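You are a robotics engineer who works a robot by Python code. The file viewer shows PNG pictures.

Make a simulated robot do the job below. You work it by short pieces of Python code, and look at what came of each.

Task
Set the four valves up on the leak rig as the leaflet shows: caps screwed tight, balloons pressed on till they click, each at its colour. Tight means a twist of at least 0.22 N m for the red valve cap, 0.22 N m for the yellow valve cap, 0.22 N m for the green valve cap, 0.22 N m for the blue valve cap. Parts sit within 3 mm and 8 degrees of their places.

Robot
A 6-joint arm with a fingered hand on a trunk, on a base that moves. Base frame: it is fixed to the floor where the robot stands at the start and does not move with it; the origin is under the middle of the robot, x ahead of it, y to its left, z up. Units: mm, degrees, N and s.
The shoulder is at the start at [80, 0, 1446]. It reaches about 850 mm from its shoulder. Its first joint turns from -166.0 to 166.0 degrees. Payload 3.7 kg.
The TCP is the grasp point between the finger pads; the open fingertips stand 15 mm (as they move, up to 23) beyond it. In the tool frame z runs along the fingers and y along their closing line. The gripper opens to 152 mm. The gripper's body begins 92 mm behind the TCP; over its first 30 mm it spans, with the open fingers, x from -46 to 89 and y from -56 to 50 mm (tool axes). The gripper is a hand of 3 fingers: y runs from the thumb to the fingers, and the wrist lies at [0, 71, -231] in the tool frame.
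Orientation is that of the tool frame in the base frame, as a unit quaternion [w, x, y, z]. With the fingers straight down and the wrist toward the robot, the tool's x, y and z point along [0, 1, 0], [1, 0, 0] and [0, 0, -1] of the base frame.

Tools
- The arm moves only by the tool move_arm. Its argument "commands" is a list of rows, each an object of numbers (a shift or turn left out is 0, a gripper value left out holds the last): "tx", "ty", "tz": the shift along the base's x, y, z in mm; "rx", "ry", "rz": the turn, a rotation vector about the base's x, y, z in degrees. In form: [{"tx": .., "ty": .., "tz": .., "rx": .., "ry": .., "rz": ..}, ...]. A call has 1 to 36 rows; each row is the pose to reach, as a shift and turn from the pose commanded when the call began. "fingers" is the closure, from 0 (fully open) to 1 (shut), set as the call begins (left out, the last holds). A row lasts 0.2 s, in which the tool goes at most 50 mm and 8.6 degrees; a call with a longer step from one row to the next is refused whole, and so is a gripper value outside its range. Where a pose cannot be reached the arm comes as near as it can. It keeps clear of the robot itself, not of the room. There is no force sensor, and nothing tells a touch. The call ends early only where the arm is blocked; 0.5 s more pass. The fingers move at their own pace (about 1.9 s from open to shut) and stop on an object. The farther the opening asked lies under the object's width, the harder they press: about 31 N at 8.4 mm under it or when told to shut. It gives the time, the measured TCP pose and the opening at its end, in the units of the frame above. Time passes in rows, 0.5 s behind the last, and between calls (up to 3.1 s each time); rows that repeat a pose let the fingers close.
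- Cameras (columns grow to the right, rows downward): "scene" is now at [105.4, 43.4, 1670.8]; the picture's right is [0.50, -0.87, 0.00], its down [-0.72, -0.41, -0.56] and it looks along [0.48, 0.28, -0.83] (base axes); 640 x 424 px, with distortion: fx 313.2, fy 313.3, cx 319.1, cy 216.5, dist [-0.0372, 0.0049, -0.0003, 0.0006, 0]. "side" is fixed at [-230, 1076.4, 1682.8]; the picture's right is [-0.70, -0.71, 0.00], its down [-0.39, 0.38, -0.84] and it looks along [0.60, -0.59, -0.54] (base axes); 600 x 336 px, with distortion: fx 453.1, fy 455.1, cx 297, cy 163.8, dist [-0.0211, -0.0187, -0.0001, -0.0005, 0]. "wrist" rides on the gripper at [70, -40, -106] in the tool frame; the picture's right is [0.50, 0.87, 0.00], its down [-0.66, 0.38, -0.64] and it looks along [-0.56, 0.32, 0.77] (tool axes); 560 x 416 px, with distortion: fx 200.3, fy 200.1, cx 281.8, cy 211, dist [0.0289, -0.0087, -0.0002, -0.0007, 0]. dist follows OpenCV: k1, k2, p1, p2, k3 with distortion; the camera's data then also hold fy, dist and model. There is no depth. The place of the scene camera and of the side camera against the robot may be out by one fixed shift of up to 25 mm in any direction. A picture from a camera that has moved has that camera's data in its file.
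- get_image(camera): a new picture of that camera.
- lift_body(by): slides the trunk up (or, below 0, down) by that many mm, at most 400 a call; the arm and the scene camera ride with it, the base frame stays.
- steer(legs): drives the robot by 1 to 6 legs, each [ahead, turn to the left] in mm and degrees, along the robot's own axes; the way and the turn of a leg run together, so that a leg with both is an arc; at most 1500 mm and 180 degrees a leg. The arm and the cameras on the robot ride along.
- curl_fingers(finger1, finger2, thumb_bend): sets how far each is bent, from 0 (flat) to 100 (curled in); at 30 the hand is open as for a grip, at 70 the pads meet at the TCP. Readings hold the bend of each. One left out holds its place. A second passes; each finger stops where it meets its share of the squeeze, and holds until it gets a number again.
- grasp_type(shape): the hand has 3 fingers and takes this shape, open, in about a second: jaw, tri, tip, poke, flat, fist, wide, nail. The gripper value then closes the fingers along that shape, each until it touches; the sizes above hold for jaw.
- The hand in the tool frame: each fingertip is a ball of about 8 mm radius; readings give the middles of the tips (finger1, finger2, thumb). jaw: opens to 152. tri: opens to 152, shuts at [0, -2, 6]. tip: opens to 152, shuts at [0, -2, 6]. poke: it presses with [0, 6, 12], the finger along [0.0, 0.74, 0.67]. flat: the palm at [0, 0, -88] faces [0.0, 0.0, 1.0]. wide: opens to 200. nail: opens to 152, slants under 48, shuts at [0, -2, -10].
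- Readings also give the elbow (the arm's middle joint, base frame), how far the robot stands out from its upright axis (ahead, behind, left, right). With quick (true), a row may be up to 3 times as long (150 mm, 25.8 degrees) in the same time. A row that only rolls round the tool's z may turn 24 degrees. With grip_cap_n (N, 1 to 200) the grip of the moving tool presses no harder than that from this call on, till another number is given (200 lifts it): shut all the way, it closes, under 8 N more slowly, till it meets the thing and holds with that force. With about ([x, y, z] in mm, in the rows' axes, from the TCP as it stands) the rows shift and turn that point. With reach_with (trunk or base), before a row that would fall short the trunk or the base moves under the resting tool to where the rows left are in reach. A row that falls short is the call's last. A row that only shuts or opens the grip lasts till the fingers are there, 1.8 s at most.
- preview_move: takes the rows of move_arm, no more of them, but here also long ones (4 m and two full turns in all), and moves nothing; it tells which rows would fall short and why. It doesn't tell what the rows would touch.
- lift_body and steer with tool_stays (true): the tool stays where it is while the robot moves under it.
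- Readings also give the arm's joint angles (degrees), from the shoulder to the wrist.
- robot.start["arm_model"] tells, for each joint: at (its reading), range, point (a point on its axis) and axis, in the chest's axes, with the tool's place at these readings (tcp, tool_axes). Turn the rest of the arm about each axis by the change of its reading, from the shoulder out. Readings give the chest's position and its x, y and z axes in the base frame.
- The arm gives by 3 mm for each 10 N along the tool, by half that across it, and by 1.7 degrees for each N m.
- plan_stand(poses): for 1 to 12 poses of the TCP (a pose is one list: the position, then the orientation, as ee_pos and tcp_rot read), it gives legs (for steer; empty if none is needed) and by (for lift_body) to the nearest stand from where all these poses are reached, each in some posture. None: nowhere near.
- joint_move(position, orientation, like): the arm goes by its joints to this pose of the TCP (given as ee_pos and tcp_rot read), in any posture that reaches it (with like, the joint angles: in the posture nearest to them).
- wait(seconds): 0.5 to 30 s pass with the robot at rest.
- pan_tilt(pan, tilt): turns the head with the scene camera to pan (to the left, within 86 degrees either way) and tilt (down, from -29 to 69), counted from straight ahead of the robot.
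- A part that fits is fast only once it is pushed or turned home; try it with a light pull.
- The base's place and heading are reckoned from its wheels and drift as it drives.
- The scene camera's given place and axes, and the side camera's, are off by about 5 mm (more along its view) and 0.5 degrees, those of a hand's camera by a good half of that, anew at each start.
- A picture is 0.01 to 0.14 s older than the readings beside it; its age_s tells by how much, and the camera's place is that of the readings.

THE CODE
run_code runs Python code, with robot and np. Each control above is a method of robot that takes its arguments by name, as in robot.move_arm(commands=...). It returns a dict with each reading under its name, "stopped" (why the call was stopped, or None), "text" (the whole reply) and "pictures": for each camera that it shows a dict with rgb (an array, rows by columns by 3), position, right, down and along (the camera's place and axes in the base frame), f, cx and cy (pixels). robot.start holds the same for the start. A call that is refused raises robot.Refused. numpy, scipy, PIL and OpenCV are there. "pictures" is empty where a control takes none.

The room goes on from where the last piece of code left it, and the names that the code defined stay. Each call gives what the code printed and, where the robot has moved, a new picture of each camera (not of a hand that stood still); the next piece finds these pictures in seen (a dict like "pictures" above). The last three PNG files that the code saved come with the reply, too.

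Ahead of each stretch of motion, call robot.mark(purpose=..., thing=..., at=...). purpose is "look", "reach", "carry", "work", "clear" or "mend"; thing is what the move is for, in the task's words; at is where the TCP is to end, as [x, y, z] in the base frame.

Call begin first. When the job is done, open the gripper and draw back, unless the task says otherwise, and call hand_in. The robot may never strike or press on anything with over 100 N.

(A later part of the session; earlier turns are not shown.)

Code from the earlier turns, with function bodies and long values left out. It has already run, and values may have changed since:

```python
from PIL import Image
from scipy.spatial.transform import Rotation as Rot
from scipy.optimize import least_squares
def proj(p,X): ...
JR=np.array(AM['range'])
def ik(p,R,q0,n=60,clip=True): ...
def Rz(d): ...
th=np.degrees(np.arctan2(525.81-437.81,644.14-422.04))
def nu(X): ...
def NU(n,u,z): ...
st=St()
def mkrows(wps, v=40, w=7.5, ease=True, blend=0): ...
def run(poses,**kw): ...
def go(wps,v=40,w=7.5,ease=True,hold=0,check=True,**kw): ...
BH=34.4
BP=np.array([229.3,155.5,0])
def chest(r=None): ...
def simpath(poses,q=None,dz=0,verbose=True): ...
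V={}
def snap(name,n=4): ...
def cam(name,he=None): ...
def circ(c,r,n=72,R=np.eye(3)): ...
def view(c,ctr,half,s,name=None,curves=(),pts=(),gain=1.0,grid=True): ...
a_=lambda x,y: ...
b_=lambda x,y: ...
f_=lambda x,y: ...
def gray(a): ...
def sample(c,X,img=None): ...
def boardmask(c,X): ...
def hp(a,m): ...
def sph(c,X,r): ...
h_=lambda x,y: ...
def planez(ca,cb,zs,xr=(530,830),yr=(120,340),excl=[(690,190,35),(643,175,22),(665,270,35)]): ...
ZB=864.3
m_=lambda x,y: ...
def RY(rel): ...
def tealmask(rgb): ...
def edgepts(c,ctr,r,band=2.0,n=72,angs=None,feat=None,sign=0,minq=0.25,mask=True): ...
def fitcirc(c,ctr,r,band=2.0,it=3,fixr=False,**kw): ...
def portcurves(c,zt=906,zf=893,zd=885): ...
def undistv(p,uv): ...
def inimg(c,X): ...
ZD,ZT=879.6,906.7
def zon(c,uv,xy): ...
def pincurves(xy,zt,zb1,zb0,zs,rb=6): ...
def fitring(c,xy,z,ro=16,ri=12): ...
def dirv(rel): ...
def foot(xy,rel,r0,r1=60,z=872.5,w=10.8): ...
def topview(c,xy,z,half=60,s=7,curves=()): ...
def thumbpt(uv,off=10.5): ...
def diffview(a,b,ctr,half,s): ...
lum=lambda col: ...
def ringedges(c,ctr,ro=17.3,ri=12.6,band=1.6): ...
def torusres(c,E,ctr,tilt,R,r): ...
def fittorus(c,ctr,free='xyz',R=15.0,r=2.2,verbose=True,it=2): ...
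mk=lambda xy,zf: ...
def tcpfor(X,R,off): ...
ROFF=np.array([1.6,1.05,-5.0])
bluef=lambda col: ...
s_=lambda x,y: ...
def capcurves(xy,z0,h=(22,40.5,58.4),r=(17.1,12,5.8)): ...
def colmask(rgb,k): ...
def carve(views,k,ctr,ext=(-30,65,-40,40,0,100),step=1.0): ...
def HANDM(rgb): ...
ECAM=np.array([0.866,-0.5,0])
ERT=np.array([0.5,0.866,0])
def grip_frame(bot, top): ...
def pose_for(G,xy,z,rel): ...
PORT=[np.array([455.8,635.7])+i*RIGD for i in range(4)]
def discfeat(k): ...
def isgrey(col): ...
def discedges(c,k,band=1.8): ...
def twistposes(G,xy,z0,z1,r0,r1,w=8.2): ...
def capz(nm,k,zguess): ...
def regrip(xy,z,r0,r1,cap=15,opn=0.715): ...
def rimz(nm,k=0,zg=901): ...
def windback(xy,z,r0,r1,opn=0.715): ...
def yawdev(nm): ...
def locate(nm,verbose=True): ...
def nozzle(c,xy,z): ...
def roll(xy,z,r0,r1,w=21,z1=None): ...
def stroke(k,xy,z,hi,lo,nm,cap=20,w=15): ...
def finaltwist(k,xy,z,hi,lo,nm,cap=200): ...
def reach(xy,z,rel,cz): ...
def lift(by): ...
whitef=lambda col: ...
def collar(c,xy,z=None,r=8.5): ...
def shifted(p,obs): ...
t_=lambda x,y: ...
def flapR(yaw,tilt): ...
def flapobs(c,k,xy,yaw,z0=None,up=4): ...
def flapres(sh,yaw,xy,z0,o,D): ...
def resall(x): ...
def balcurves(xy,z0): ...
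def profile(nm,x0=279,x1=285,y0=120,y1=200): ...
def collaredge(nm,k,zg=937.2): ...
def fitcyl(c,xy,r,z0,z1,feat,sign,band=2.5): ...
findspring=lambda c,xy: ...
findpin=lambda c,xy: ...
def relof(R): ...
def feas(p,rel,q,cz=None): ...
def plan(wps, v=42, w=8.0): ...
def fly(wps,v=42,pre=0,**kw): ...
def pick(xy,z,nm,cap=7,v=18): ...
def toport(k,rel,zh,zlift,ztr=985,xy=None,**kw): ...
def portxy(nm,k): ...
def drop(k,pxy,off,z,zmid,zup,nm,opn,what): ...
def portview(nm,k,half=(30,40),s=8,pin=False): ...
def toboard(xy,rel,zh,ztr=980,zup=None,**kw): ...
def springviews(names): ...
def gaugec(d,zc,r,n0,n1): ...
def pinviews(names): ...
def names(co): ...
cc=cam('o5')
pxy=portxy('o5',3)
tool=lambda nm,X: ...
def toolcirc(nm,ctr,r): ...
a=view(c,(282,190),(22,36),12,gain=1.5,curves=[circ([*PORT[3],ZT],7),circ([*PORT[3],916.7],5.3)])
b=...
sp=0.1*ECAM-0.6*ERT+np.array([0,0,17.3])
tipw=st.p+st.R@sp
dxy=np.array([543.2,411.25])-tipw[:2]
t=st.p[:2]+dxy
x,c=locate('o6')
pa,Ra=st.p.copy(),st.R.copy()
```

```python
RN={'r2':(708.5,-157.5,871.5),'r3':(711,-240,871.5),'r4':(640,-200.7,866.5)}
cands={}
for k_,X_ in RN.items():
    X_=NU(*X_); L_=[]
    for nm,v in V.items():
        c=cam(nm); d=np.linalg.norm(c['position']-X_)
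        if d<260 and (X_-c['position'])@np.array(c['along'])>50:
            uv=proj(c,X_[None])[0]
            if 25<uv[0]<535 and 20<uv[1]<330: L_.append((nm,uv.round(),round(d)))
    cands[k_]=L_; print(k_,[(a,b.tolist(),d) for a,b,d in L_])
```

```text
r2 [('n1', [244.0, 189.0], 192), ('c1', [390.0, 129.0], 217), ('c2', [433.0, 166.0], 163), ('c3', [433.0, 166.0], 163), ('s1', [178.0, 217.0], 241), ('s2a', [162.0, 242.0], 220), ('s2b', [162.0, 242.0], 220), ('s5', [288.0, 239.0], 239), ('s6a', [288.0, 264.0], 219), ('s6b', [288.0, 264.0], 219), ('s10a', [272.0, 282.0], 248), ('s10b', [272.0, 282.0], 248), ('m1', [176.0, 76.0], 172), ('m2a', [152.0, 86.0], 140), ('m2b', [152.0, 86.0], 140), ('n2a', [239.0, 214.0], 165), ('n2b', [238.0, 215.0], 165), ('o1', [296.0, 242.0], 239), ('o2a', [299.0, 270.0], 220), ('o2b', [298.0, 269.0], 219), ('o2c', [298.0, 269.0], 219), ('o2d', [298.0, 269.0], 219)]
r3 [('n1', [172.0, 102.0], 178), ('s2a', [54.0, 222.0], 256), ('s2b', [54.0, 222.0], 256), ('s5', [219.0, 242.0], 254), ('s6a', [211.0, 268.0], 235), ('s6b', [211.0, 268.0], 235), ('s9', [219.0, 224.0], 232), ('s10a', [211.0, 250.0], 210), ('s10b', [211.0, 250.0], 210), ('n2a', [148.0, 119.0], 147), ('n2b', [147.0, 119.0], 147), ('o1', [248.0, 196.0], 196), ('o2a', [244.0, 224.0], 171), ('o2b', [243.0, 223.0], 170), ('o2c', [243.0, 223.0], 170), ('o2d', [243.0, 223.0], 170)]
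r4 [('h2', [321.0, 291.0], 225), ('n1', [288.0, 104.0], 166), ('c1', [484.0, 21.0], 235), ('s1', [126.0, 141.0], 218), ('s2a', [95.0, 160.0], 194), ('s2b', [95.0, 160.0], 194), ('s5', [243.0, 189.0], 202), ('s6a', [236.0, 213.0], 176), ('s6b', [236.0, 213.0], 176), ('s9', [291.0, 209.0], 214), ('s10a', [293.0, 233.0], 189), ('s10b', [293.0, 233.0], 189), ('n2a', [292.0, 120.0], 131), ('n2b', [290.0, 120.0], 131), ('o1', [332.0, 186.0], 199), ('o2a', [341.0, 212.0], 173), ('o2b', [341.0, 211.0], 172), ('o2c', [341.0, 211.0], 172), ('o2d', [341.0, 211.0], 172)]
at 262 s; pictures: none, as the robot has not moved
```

```python
def tiltR(a,b): return Rot.from_rotvec(np.radians([a,b,0])).as_matrix()
def silh(c,x,R_=15.0,r_=2.2,n=90):
    # outer and inner silhouette points of a torus, with their image normals
    Rt=tiltR(x[3],x[4]);a=np.linspace(0,2*np.pi,n,endpoint=False)
    e=np.c_[np.cos(a),np.sin(a),0*a]@Rt.T;t=np.c_[-np.sin(a),np.cos(a),0*a]@Rt.T;C_=x[:3]+R_*e
    d=C_-c['position'];m=np.cross(t,d);m/=np.linalg.norm(m,axis=1)[:,None];m*=np.sign((m*e).sum(1))[:,None]
    return C_,m
def ringobs(nm,x,band=1.6):
    c=cam(nm);C_,m=silh(c,x);im=np.log(c['rgb'].astype(float).sum(-1)+20);rgb=c['rgb'].astype(float);out=[]
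    from scipy.ndimage import map_coordinates as mc
    for sg in (1,-1):
        s=np.arange(2.2-band,2.2+band+1e-6,0.1)
        for i in range(len(C_)):
            P_=C_[i]+sg*s[:,None]*m[i];uv=proj(c,P_);val=mc(im,[uv[:,1],uv[:,0]],order=1);g=np.gradient(np.convolve(np.pad(val,2,'edge'),np.ones(5)/5,'valid'))
            j=g.argmax()
            uo=proj(c,(C_[i]+sg*4.2*m[i])[None])[0];col=np.array([mc(rgb[...,k],[[uo[1]],[uo[0]]],order=1)[0] for k in range(3)])
            if 1<j<len(s)-2 and val[min(j+6,len(s)-1)]-val[max(j-6,0)]>0.25 and col[0]>col[2]+8:
                w_=np.clip(g-0.5*g[j],0,None);out.append(C_[i]+sg*(w_@s/w_.sum())*m[i])
    return np.array(out)
def multiring(nms,x0,it=4,sh=0.5):
    x=np.r_[x0,np.zeros(3*len(nms))]
    for k in range(it):
        obs=[ringobs(nm,np.r_[x[:3]+x[5+3*i:8+3*i],x[3:5]],2.0 if k<2 else 1.3) for i,nm in enumerate(nms)]
        f=lambda v:np.concatenate([torusres(cam(nm),E,v[:3]+v[5+3*i:8+3*i],v[3:5],15.0,2.2) for i,(nm,E) in enumerate(zip(nms,obs))]+[v[5:]*0.15/sh])
        s=least_squares(f,x,loss='cauchy',f_scale=0.15);x=s.x
    nrm=tiltR(*x[3:5])[:,2];nn=Rz(-th)@nrm
    print(nms,nu(x[:3]).round(1),'tilt',x[3:5].round(1),'angle %.1f'%np.degrees(np.arccos(nrm[2])),'low side rel %.0f'%(np.degrees(np.arctan2(nn[1],nn[0]))%360),[len(o) for o in obs],np.median(abs(s.fun)).round(3),x[5:].round(1))
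    return x
def ringview(nm,x,half=(45,40),s=5):
    c=cam(nm);C_,m=silh(c,x,n=40);return view(c,x[:3],half,s,gain=1.3,curves=[C_+2.2*m,C_-2.2*m])
n3_=['n1','n2a','o2a','s10a'];X3=multiring(n3_,np.r_[NU(*RN['r3']),-11,-11])
n2_=['m1','m2a','c1','c2','n2a'];X2=multiring(n2_,np.r_[NU(*RN['r2']),0,-12])
n4_=['n1','n2a','s1','s2a'];X4=multiring(n4_,np.r_[NU(*RN['r4']),0,0])
rows_=[np.hstack([ringview(nm,np.r_[X[:3]+X[5+3*i:8+3*i],X[3:5]],(42,40),4) for i,nm in enumerate(nms[:4])]) for X,nms in ((X2,n2_),(X3,n3_),(X4,n4_))]
Image.fromarray(np.vstack(rows_)).save('a.png')
```

```text
['n1', 'n2a', 'o2a', 's10a'] [ 710.2 -239.9  872.2] tilt [-14.3 -13.5] angle 19.6 low side rel 112 [162, 164, 158, 135] 0.107 [ 0.3  0.4  0.1 -0.5  0.1 -0.1  0.3 -1.  -0.4 -1.1 -2.3  0.3]
['m1', 'm2a', 'c1', 'c2', 'n2a'] [ 708.8 -158.3  870.7] tilt [ -0.3 -16.5] angle 16.5 low side rel 157 [148, 151, 143, 114, 108] 0.094 [-0.6  0.8  1.3  0.2  1.2 -0.2  1.9 -0.1  0.3  2.4 -0.2  0.1 -0.1 -0.2 -0.5]
['n1', 'n2a', 's1', 's2a'] [ 638.7 -202.6  866.7] tilt [-0.4  0. ] angle 0.4 low side rel 64 [180, 179, 180, 171] 0.097 [ 0.6 -1.5 -0.1 -0.1 -1.8 -0.5 -2.   0.3  0.1 -3.5  0.1  0.4]
at 262 s; pictures: a.png
```

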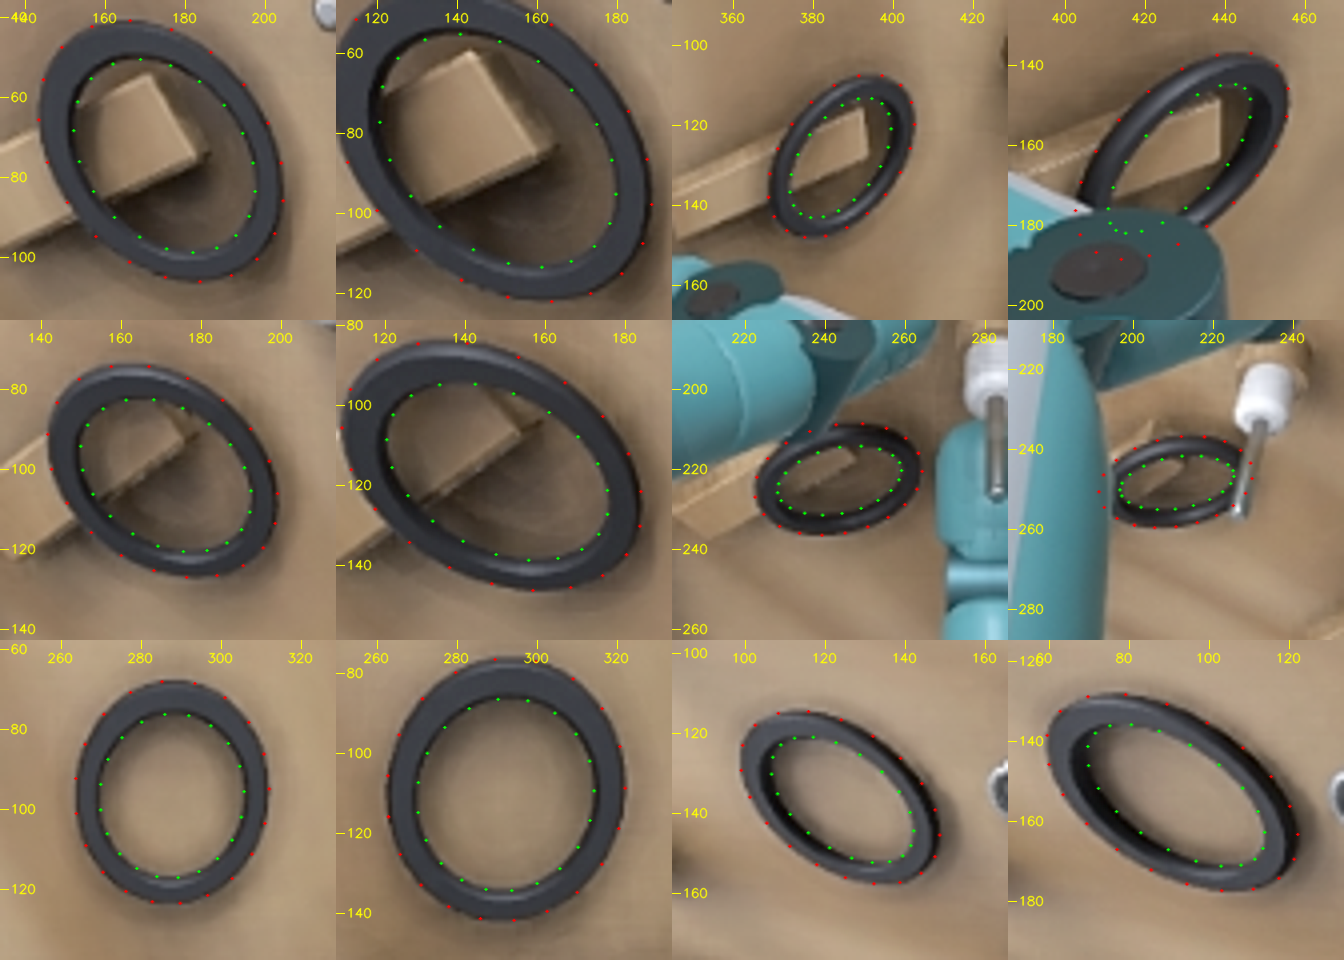

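```python
print(list(V.keys()))
L_=[nm for nm,v in V.items() if v['tips'][:,2].mean()<-3]
for nm in L_: print(nm,nu(V[nm]['p']).round(1),round(relof(V[nm]['R'])),V[nm]['open'],V[nm]['tips'].tolist(),np.hypot(*V[nm]['tips'][:,:2].T).round(1),(V[nm]['pe']-V[nm]['p']).round(1))
print(ROFF)
Image.fromarray(np.vstack([np.hstack([view(nm,(282,200),(70,55),4,gain=1.3) for nm in L_[i:i+3]]) for i in (0,3) if len(L_)>=i+3])).save('a.png')
```

```text
['h1', 'h2', 'h3', 'h4', 'h5', 'p1', 'p2', 'p3', 'p4', 'n1', 'n2', 'n3', 'n4', 'n5', 'n6', 'r1', 'r2', 'r3', 'r4', 'r5', 'r6', 'r7', 'r8', 'r9', 'c1', 'c2', 'c3', 'c4', 'c5', 'c6', 'c7', 'c8', 'c9', 'c10', 'c11', 'c12', 'c13', 'c14', 'c15', 'c16', 'c17', 'c18', 'c19', 'c20', 'c21', 'c22', 'c23', 'c24a', 'c24', 'c25', 'b1', 'b2', 'b3', 'b4', 'b5', 'b6', 'b7', 'b8', 'b9', 'b10', 's1', 's2a', 's2b', 's3', 's4a', 's4b', 's5', 's6a', 's6b', 's7', 's8a', 's8b', 's9', 's10a', 's10b', 's11', 's12a', 's12b', 'm1', 'm2a', 'm2b', 'm3', 'm4a', 'm4b', 'n2a', 'n2b', 'n4a', 'n4b', 'o1', 'o2a', 'o2b', 'o2c', 'o2d', 'o3', 'o4a', 'o4c', 'o5', 'o6', 'o7']
r1 [739.6 -18.  900. ] 106 43.1 [[26.1, 15.8, -10.0], [-26.2, 14.8, -10.5], [-0.5, -30.3, -10.7]] [30.5 30.1 30.3] [-2.8 -1.9  0.3]
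r2 [741.5 -16.8 861.5] 106 43.3 [[26.1, 15.8, -10.0], [-26.2, 14.8, -10.5], [-0.5, -30.3, -10.7]] [30.5 30.1 30.3] [-2.6 -0.7  0. ]
r3 [741.5 -16.8 860. ] 106 43.3 [[26.1, 15.8, -10.0], [-26.2, 14.8, -10.5], [-0.5, -30.3, -10.7]] [30.5 30.1 30.3] [-1.2 -1.6  0.9]
r4 [741.5 -16.8 860. ] 106 27.9 [[21.2, 11.6, -9.7], [-21.2, 12.1, -10.0], [-0.4, -19.1, -10.5]] [24.2 24.4 19.1] [-1.6 -1.7  1. ]
r5 [741.5 -16.8 890. ] 106 28.1 [[20.0, 12.1, -10.2], [-21.2, 12.1, -10.0], [-0.2, -19.9, -11.2]] [23.4 24.4 19.9] [-2.1  0.2  0.9]
r6 [660.  423.7 955.4] 150 28.9 [[20.0, 12.1, -10.2], [-20.2, 11.9, -10.1], [-0.2, -19.9, -11.2]] [23.4 23.4 19.9] [-1.  -1.4  1.4]
r7 [659.  423.6 906.5] 150 28.9 [[20.0, 12.1, -10.2], [-20.2, 11.9, -10.1], [-0.2, -19.9, -11.2]] [23.4 23.4 19.9] [-1.4 -0.7  0.9]
r8 [659.  423.6 889. ] 150 27.9 [[20.0, 12.1, -10.2], [-20.2, 11.9, -10.1], [-0.2, -19.9, -11.2]] [23.4 23.4 19.9] [-0.9 -0.7  1.8]
r9 [659.  423.6 975. ] 150 47.5 [[27.2, 15.3, -10.6], [-27.1, 15.4, -10.3], [0.2, -30.6, -10.0]] [31.2 31.2 30.6] [-1.6 -1.5  1.3]
[ 1.6   1.05 -5.  ]
at 262 s; pictures: a.png
```

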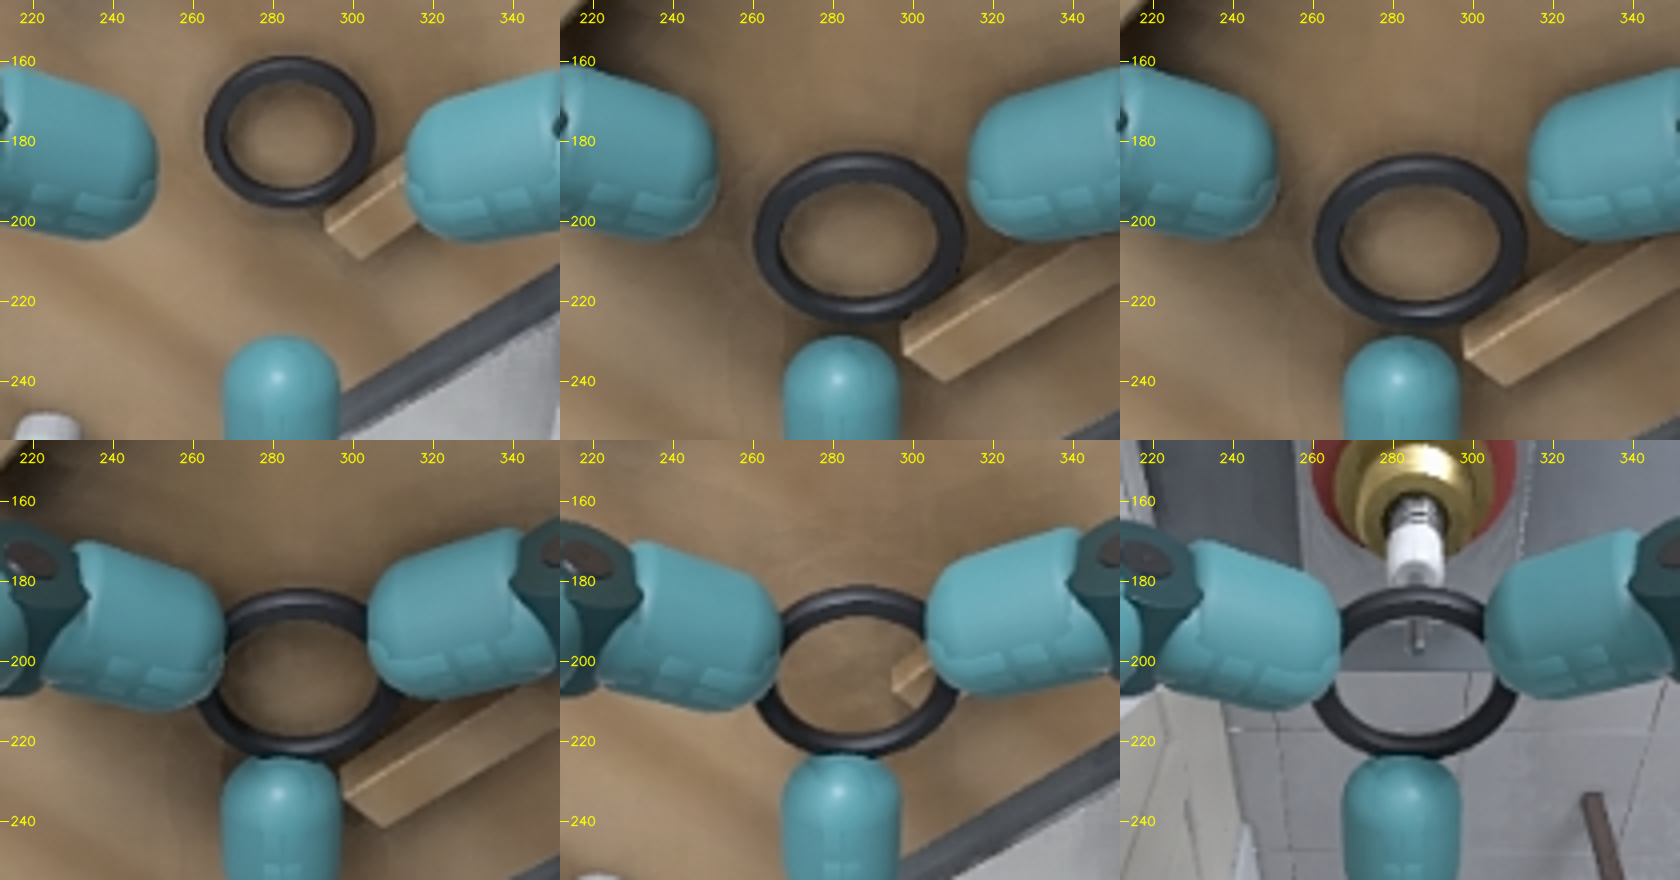

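```python
def RT(rel,low,tilt):
    ax=np.cross([0,0,1.],[*dirv(low)[:2],0]); return Rot.from_rotvec(np.radians(tilt)*ax/np.linalg.norm(ax)).as_matrix()@RY(rel)
def reachR(p,R,cz=1476):
    cp=np.array([BP[0],BP[1],cz]);pc=Rz(-BH)@(np.array(p)-cp);a=np.degrees(np.arctan2(pc[1],pc[0]-80));best=None
    for q0 in ([-a,25,0,70,-35,-75,-115.],[-a,15,0,80,-20,-60,-150.],[-a,15,0,80,-30,-90,-80.]):
        q,e=ik(pc,Rz(-BH)@R,np.array(q0),100)
        if e<0.5: return q.round().astype(int).tolist()
print(JR.tolist())
for rel_ in (17,27,37,47,137,147,157):
    print('r2',rel_,[reachR(X2[:3]+[0,0,dz],RT(rel_,157,tl)) for dz,tl in ((-5,14),(35,14),(90,0))])
for rel_ in (96,104,112):
    print('r3',rel_,[reachR(X3[:3]+[0,0,dz],RT(rel_,112,tl)) for dz,tl in ((-5,16),(35,16),(90,0))])
for rel_ in (65,75,85):
    print('r4',rel_,[reachR(X4[:3]+[0,0,dz],RY(rel_)) for dz in (-6,35,90)])
Image.fromarray(np.hstack([topview(cam(nm),NU(675,-200,0)[:2],ZB+0.0,100,4) for nm in ('n2a','o2a')])).save('a.png')
```

```text
[[-164.0, 164.0], [-66.0, 124.0], [0.0, 0.0], [2.0, 147.0], [-164.0, 164.0], [-115.0, 55.0], [-172.0, 172.0]]
r2 17 [[40, 24, 0, 58, -26, -97, -41], [40, 22, 0, 69, -27, -106, -45], None]
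r2 27 [[39, 22, 0, 60, -30, -94, -48], [39, 20, 0, 72, -31, -102, -53], None]
r2 37 [[38, 20, 0, 63, -34, -90, -56], [38, 18, 0, 74, -35, -98, -61], [38, 29, 0, 68, -38, -113, -72]]
r2 47 [[37, 18, 0, 66, -37, -85, -63], [37, 16, 0, 77, -37, -93, -69], [37, 27, 0, 72, -40, -109, -81]]
r2 137 [[46, 3, 0, 81, -10, -31, -162], [46, 2, 0, 91, -8, -40, -165], [44, 11, 0, 96, -8, -68, -168]]
r2 147 [None, None, None]
r2 157 [None, None, None]
r3 96 [[43, 17, 0, 60, -55, -51, -98], [43, 15, 0, 73, -49, -57, -108], [48, 24, 0, 77, -30, -75, -130]]
r3 104 [[44, 16, 0, 63, -53, -45, -106], [44, 14, 0, 75, -46, -52, -117], [49, 22, 0, 79, -26, -71, -138]]
r3 112 [[45, 14, 0, 65, -49, -40, -116], [45, 12, 0, 76, -42, -47, -126], [50, 21, 0, 81, -21, -68, -147]]
r4 65 [[47, 17, 0, 66, -40, -79, -92], [47, 15, 0, 77, -40, -86, -99], [47, 15, 0, 89, -40, -95, -106]]
r4 75 [[47, 14, 0, 70, -39, -73, -101], [47, 13, 0, 80, -38, -80, -107], [47, 13, 0, 92, -37, -90, -115]]
r4 85 [[48, 12, 0, 73, -37, -67, -111], [48, 11, 0, 83, -35, -75, -117], [48, 11, 0, 95, -34, -84, -124]]
at 262 s; pictures: a.png
```

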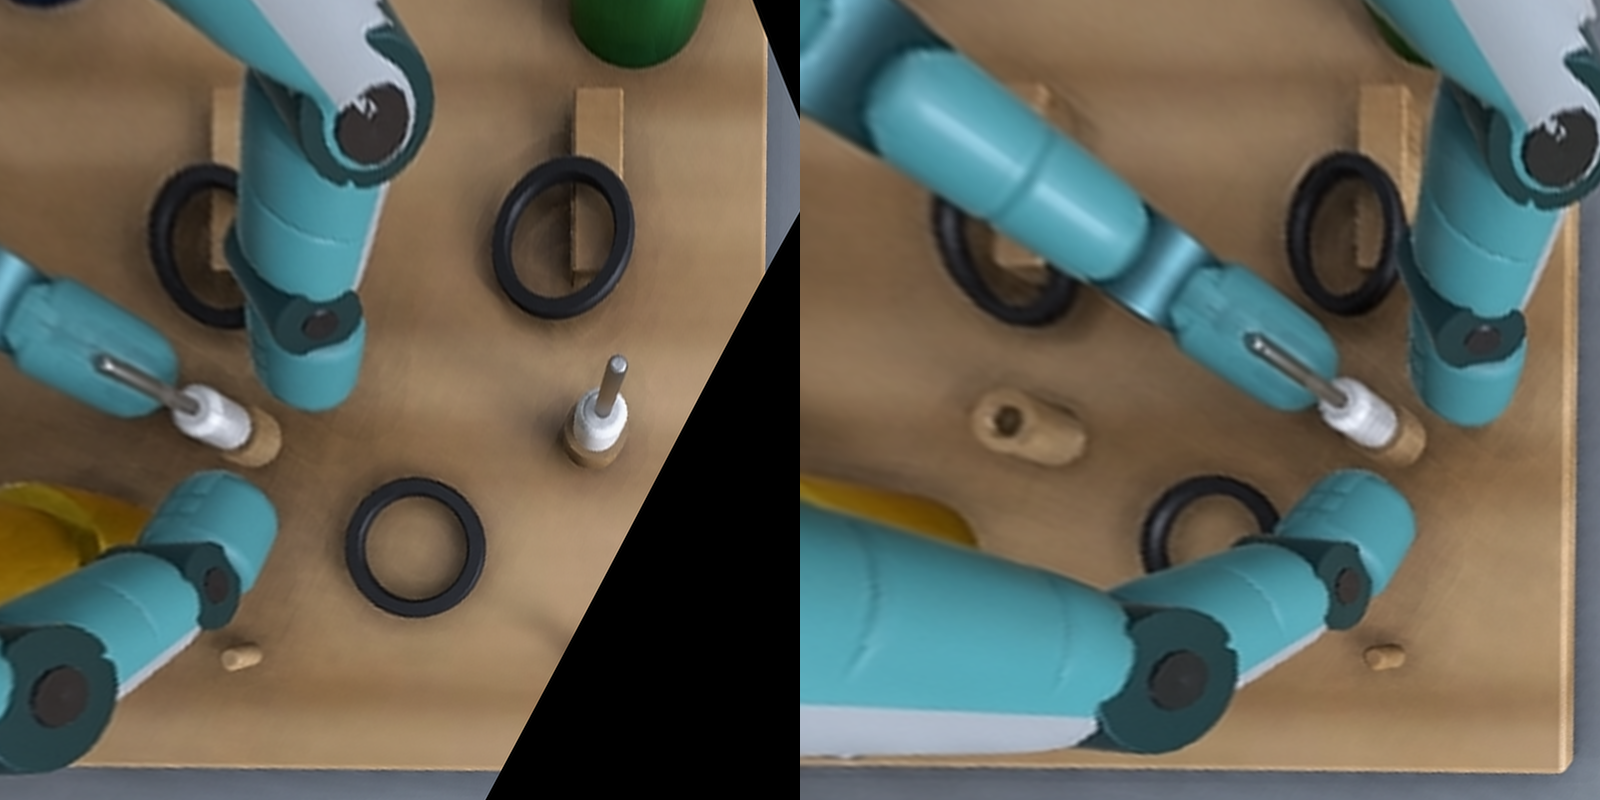

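```python
def tiltposes(poses,low,tilt,i0,i1,rev=False):
    ax=np.cross([0,0,1.],[*dirv(low)[:2],0]);ax/=np.linalg.norm(ax);out=[]
    for i,(p_,R_) in enumerate(poses):
        f_=np.clip((i+1-i0)/(i1-i0),0,1);f_=1-f_ if rev else f_
        out.append((p_,Rot.from_rotvec(np.radians(tilt*f_)*ax).as_matrix()@R_))
    return out
def steps(poses):
    P_=[(st.p,st.R)]+poses
    return max(np.linalg.norm(b[0]-a[0]) for a,b in zip(P_,P_[1:])),max(np.degrees(Rot.from_matrix(b[1]@a[1].T).magnitude()) for a,b in zip(P_,P_[1:]))
C3=np.array([*X3[:2],871.5]);R3=RT(108,112,18);n3v=-R3[:,2]
hov=C3+n3v*32
s_=nu(st.p);e_=nu(hov);r0_=relof(st.R)
wps=[(NU(s_[0]-8,s_[1]-45,982),r0_-6),(NU(e_[0]-18,e_[1]+60,972),116),(C3+n3v*68,108),(hov,108)]
poses=plan(wps,v=[35,45,32,16]);n_=len(poses);poses=tiltposes(poses,112,18,n_-9,n_-2)
print(n_,steps(poses));bad,Q=simpath(poses)
assert not bad and steps(poses)[1]<8.5
robot.mark(purpose='reach',thing='O-ring for the yellow port',at=[float(a) for a in C3-n3v*4.7])
st.last=robot.grasp_type(shape='nail')
run(poses,fingers=0.735); snap('q1')
Xq=multiring(['q1'],np.r_[C3,X3[3:5]],sh=0.01); Image.fromarray(ringview('q1',Xq,(70,60),6)).save('a.png'); print(st.last['fingertips'])
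```

```text
14 (np.float64(43.033531039284895), np.float64(5.607160415222624))
bad [] min [ -13.   -6.    0.   76.  -48.  -87. -146.] max [  43.   11.    0.  121.  -24.  -48. -117.] end [  43.   11.    0.   76.  -48.  -48. -117.]
t 266.4 stopped None ee [739.5, 44.7, 904.5] cmd [741.8  45.7 901.9] yaw 107.8 open 39.6 bend [64.0, 64.0, 51.0] q [42.7, 10.9, 0.0, 76.6, -47.7, -49.0, -117.5] chest [227.8, 152.7, 1476.2]
q1 ee-cmd [-2.3 -1.   2.6] [ 0.27  0.33 -0.22] cam-cmd [-1.1 -1.3  1. ] [ 0.21  0.31 -0.29] fk-cmd [-1.   0.1  0.9] [ 0.26  0.27 -0.25]
['q1'] [ 710.  -240.3  871.7] tilt [-13.9 -14. ] angle 19.7 low side rel 114 [162] 0.129 [-0. -0. -0.]
[[24.4, 14.5, -10.5], [-24.8, 13.9, -9.9], [0.6, -27.4, -9.3]]
at 266 s; pictures: scene, wrist, side, a.png
```

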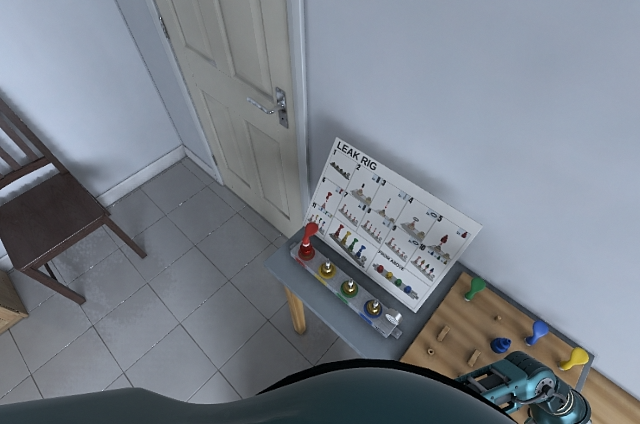

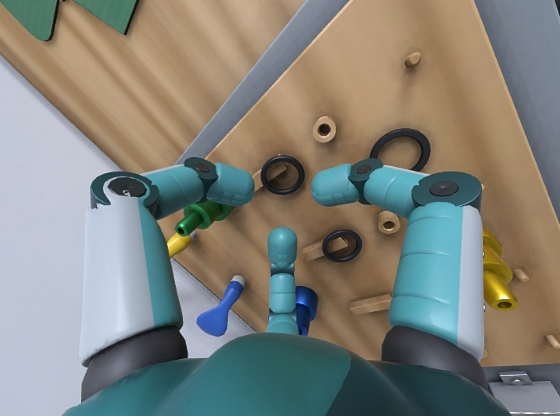

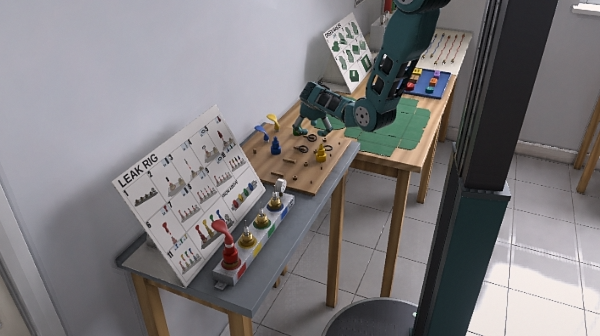

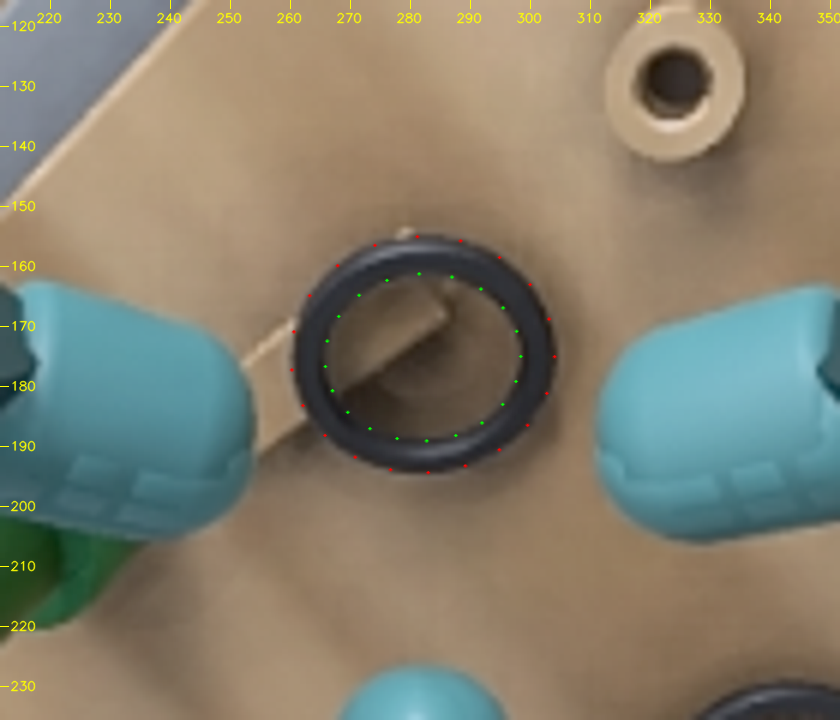

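```python
C3=np.array([*Xq[:2],871.6])
go([(C3+n3v*4,R3),(C3-n3v*4.0,R3)],v=[14,5]); snap('q2')
Xq2=multiring(['q2'],np.r_[C3,X3[3:5]],sh=0.01); print('ring in tool',((Xq2[:3]-st.p)@st.R).round(2))
Image.fromarray(ringview('q2',Xq2,(70,60),6)).save('a.png'); print(st.last['fingertips'])
```

```text
t 267.7 stopped None ee [749.0, 37.4, 869.3] cmd [749.4  37.3 867.8] yaw 107.8 open 39.6 bend [64.0, 64.0, 51.0] q [43.8, 14.3, 0.0, 64.2, -54.0, -42.3, -108.7] chest [227.6, 152.8, 1476.2]
q2 ee-cmd [-0.4  0.1  1.5] [ 0.21  0.18 -0.21] cam-cmd [-2.4 -1.7  1. ] [ 0.18  0.28 -0.29] fk-cmd [-0.4  0.5  1.6] [ 0.27  0.16 -0.13]
['q2'] [ 709.6 -239.9  870.1] tilt [-13.6 -14.1] angle 19.6 low side rel 114 [146] 0.086 [0. 0. 0.]
ring in tool [ 0.26  0.85 -2.71]
[[24.4, 14.5, -10.5], [-24.8, 13.9, -9.9], [0.6, -27.4, -9.3]]
at 268 s; pictures: scene, wrist, side, a.png
```

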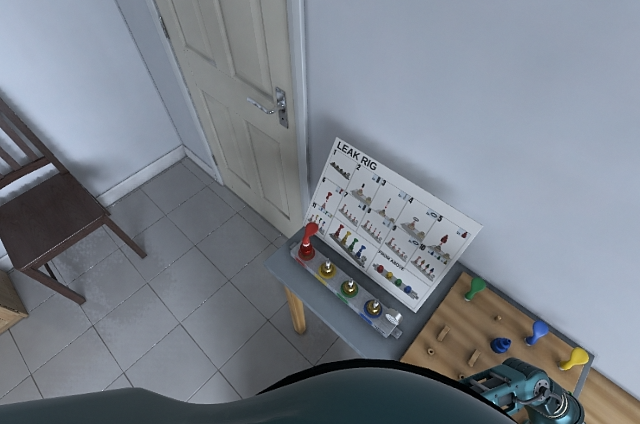

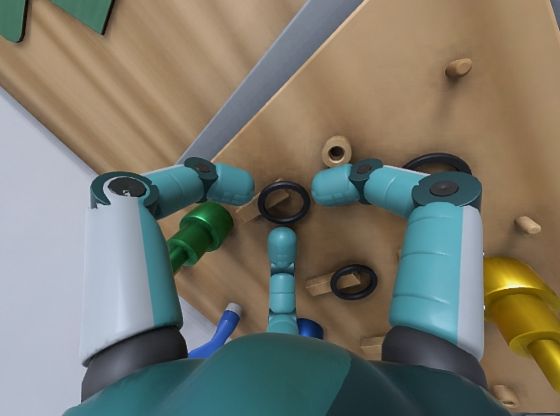

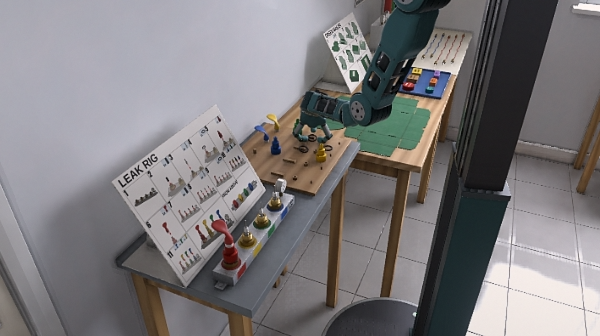

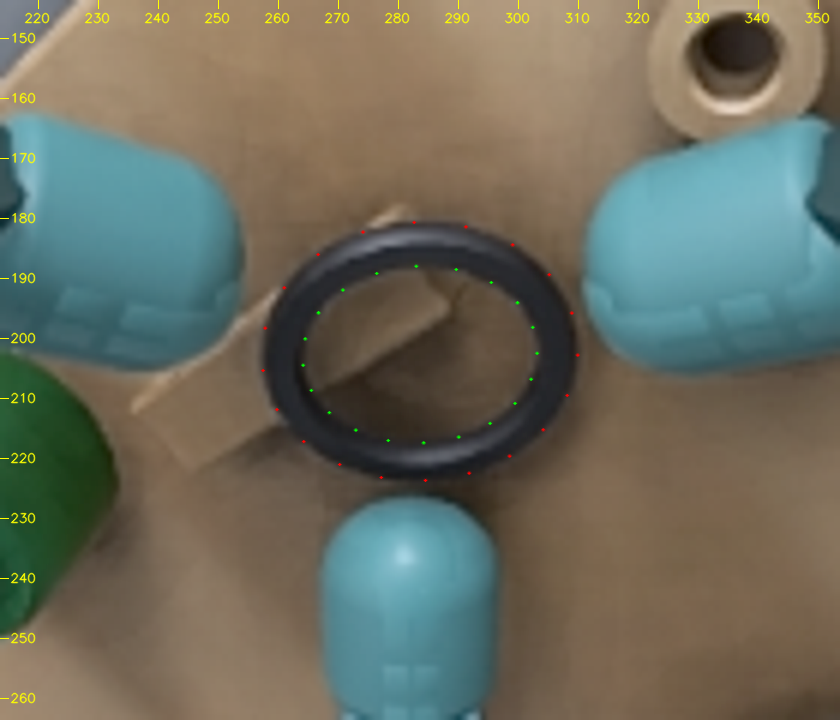

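```python
def ringtool(nm,g=(0,0,-5),verbose=True):
    v=V[nm];rv_=Rot.from_matrix(v['R']@RY(0).T);nrm=-v['R'][:,2];ab=np.degrees(np.cross([0,0,1.],nrm))[:2]
    x=multiring([nm],np.r_[v['p']+v['R']@np.array(g,float),ab],sh=0.01)
    nt=tiltR(*x[3:5])[:,2]@v['R'];print('  ',nm,'ring in tool',((x[:3]-v['p'])@v['R']).round(2),'normal',nt.round(3)); return x
for nm in ('r2','r3','r4','r5'): ringtool(nm,(1,1,-5))
```

```text
['r2'] [739.7 -14.9 866. ] tilt [-0.7 -0.1] angle 0.7 low side rel 77 [156] 0.103 [-0. -0. -0.]
   r2 ring in tool [ 1.13  2.38 -4.53] normal [-0.006  0.01  -1.   ]
['r3'] [739.4 -15.  865.8] tilt [-0.8  0.1] angle 0.8 low side rel 65 [158] 0.106 [-0. -0. -0.]
   r3 ring in tool [ 1.51  2.34 -5.85] normal [-0.01   0.011 -1.   ]
['r4'] [738.6 -16.5 866.6] tilt [-1.7  0.6] angle 1.8 low side rel 49 [98] 0.095 [ 0. -0.  0.]
   r4 ring in tool [ 2.69  1.17 -6.59] normal [-0.026  0.017 -1.   ]
['r5'] [738.8 -16.5 895.7] tilt [-2.8 -2. ] angle 3.4 low side rel 104 [122] 0.063 [0. 0. 0.]
   r5 ring in tool [ 2.5   1.08 -5.74] normal [-0.002  0.059 -0.998]
at 268 s; pictures: none, as the robot has not moved
```

```python
go([(st.p+st.R@np.array([0.2,0.6,2.8]),R3)],v=3); snap('q3'); Xq3=ringtool('q3'); print(st.last['fingertips'])
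```

```text
t 268.2 stopped None ee [746.6, 35.3, 867.0] cmd [749.5  37.  864.9] yaw 107.9 open 39.5 bend [64.0, 64.0, 51.0] q [44.0, 14.5, 0.0, 63.1, -54.6, -41.8, -107.8] chest [227.4, 152.8, 1476.2]
q3 ee-cmd [-2.9 -1.7  2.1] [ 0.31  0.24 -0.1 ] cam-cmd [-3.1 -1.7  0.2] [ 0.34  0.38 -0.31] fk-cmd [-1.6 -0.4  0.6] [ 0.36  0.27 -0.29]
['q3'] [ 710.7 -239.9  870.9] tilt [-13.8 -13.9] angle 19.6 low side rel 114 [148] 0.082 [ 0.  0. -0.]
   q3 ring in tool [-1.01 -0.3  -6.19] normal [ 0.011  0.027 -1.   ]
[[24.4, 14.5, -10.5], [-24.8, 13.9, -9.9], [0.6, -27.4, -9.3]]
at 268 s; pictures: scene, wrist, side
```

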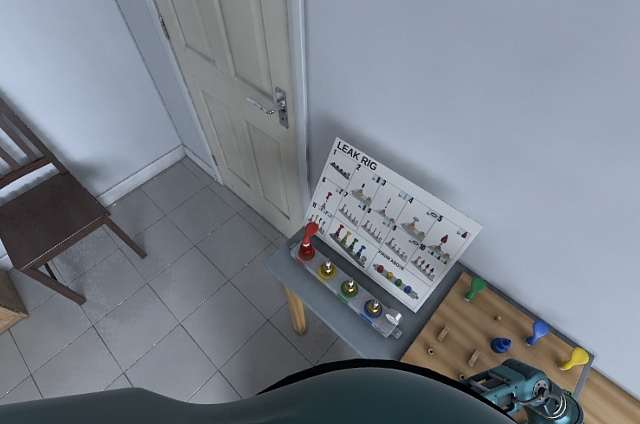

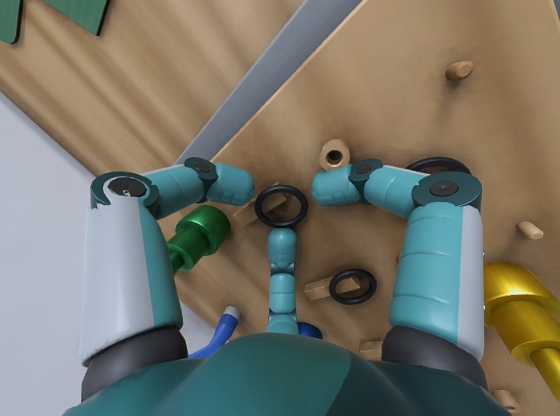

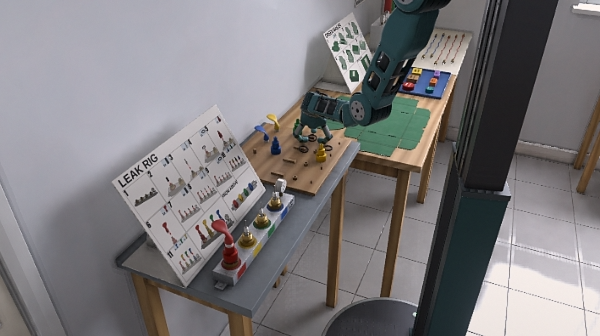

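```python
r=run([(st.p,st.R)]*3,fingers=1.0,grip_cap_n=5); snap('q4'); ringtool('q4'); print(r['fingertips'])
if 24<r['opening']<33:
    robot.mark(purpose='carry',thing='O-ring onto the yellow port',at=[float(PORT[1][0]),float(PORT[1][1]),889.])
    run([(st.p+n3v*d,R3) for d in (4,11,19,27)]); snap('q5'); X_=ringtool('q5'); print(st.last['fingertips'])
    Image.fromarray(ringview('q5',X_,(70,60),6)).save('a.png')
```

```text
t 269.5 stopped None ee [746.8, 35.3, 867.0] cmd [749.5  37.  864.9] yaw 107.8 open 28.6 bend [70.0, 68.0, 53.0] q [43.9, 14.5, 0.0, 63.0, -54.8, -41.7, -107.7] chest [227.1, 153.7, 1477.2]
q4 ee-cmd [-2.7 -1.7  2.1] [ 0.31  0.22 -0.2 ] cam-cmd [-2.9 -1.6  0.3] [ 0.3   0.32 -0.28] fk-cmd [-1.3  0.2  1.3] [ 0.25  0.28 -0.13]
['q4'] [ 706.7 -243.2  878.3] tilt [-21.  -12.2] angle 24.3 low side rel 99 [58] 0.206 [ 0.  0. -0.]
   q4 ring in tool [  3.69  -4.32 -12.69] normal [-0.089  0.106 -0.99 ]
[[16.4, 9.0, -10.3], [-19.6, 12.0, -10.0], [0.0, -25.5, -10.1]]
t 270.9 stopped None ee [742.0, 41.2, 891.4] cmd [743.7  43.  890.6] yaw 107.8 open 28.9 bend [71.0, 68.0, 53.0] q [43.1, 11.7, 0.0, 72.9, -49.4, -46.8, -115.0] chest [227.4, 153.8, 1477.2]
q5 ee-cmd [-1.7 -1.8  0.8] [ 0.31  0.22 -0.2 ] cam-cmd [-2.7 -1.4  0.2] [ 0.37  0.29 -0.3 ] fk-cmd [-1.6  0.1  1.4] [ 0.28  0.32 -0.23]
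['q5'] [ 707.9 -236.   897.7] tilt [-13.6 -14.5] angle 19.9 low side rel 115 [121] 0.065 [ 0. -0. -0.]
   q5 ring in tool [-0.14 -4.23 -6.12] normal [ 0.021  0.031 -0.999]
[[16.4, 9.0, -10.3], [-19.6, 12.0, -10.0], [0.0, -25.5, -10.1]]
at 271 s; pictures: scene, wrist, side, a.png
```

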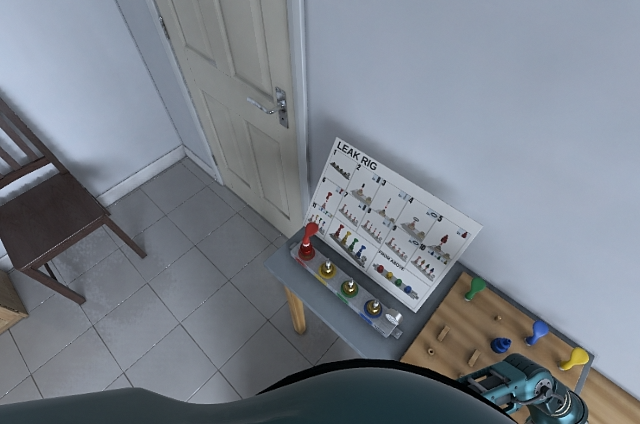

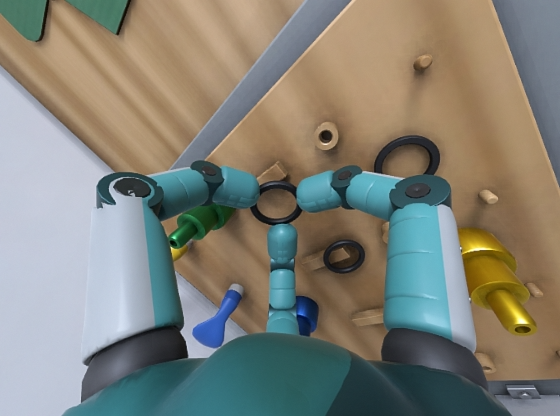

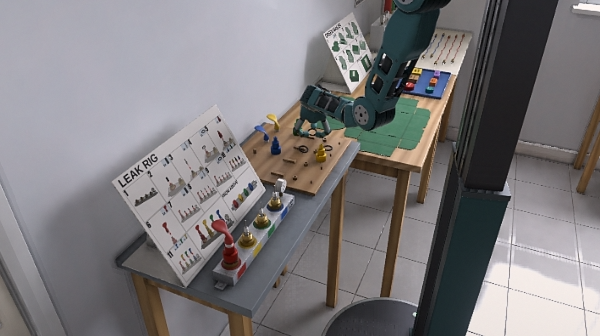

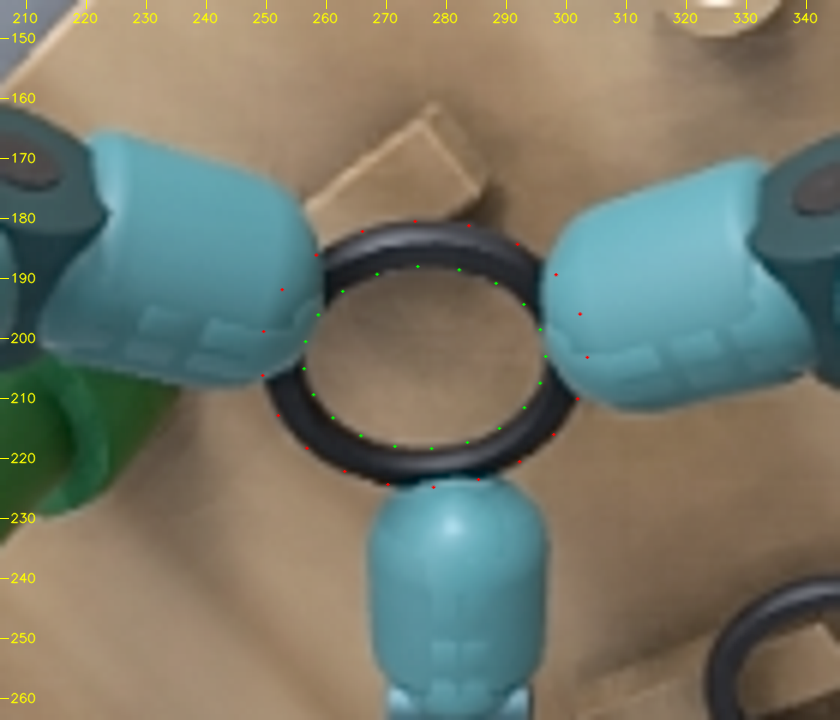

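```python
ROFF3=np.array([-0.14,-4.23,-6.1])
def ringport(k,rel,off,low,tilt,ztr=980,zh=961):
    s_=nu(st.p);tgt=tcpfor([*PORT[k],zh],RY(rel),off);e_=nu(tgt);r0_=relof(st.R)
    up=st.p-st.R[:,2]*40
    a=np.array([s_[0]+(630-s_[0])*0.3,s_[1]+60]);b=np.array([e_[0]-15,e_[1]-45]);L=np.linalg.norm(b-a)+130
    wps=[(up,r0_+(rel-r0_)*15/L),(NU(*a,ztr-12),r0_+(rel-r0_)*70/L),(NU(*b,ztr),r0_+(rel-r0_)*(L-25)/L),(tgt+[0,0,12],rel),(tgt,rel)]
    poses=plan(wps,v=[22,34,42,30,12],w=8.0 if tilt==0 else 7.4)
    if tilt: poses=tiltposes(poses,low,tilt,0,7,rev=True)
    print(len(poses),steps(poses),[int(round(relof(R_))) for p_,R_ in poses]);bad,Q=simpath(poses); assert not bad and steps(poses)[1]<8.55
    return poses
run(ringport(1,180,ROFF3,112,18)); snap('q6'); pxy=portxy('q6',1)
def ringtool2(nm,g):
    v=V[nm];c=cam(nm);x=fittorus(c,v['p']+v['R']@np.array(g,float),'xy',verbose=False); t_=(x[:3]-v['p'])@v['R']; print('  ring in tool',t_.round(2)); return x
X_=ringtool2('q6',ROFF3)
Image.fromarray(ringview('q6',np.r_[tool('q6',ROFF3),0,0],(70,70),6)).save('a.png'); print(st.last['fingertips'])
```

```text
20 (np.float64(40.72823305870999), np.float64(5.809439161188102)) [108, 109, 110, 113, 116, 121, 126, 132, 137, 142, 147, 152, 158, 163, 168, 173, 178, 179, 180, 180]
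bad [] min [ -36.   -6.    0.   75.  -45.  -85. -150.] max [  45.   13.    0.  119.  -20.  -49. -120.] end [ -36.   10.    0.   96.  -29.  -79. -133.]
t 275.4 stopped None ee [478.3, 557.6, 955.4] cmd [480.7 559.4 954.9] yaw -180.1 open 28.5 bend [70.0, 68.0, 53.0] q [-36.2, 9.9, 0.0, 96.6, -29.7, -79.4, -132.7] chest [227.4, 154.0, 1477.2]
q6 ee-cmd [-2.4 -1.8  0.5] [-0.25  0.03 -0.11] cam-cmd [-2.9 -2.3  0.1] [-0.21 -0.06 -0.07] fk-cmd [-1.9  0.3  2.2] [-0.24 -0.07 -0.01]
q6 dev [-1.86 -0.21 -0.21] rot [-0.23 -0.01  0.15] [(0, 28), (1, 103), (2, 113)] res 0.3
  port direct [486.398 561.463] by rig [486.459 561.291]
  ring in tool [-0.27 -4.56 -6.1 ]
[[16.4, 9.0, -10.3], [-19.6, 12.0, -10.0], [0.0, -25.5, -10.1]]
at 275 s; pictures: scene, wrist, side, a.png
```

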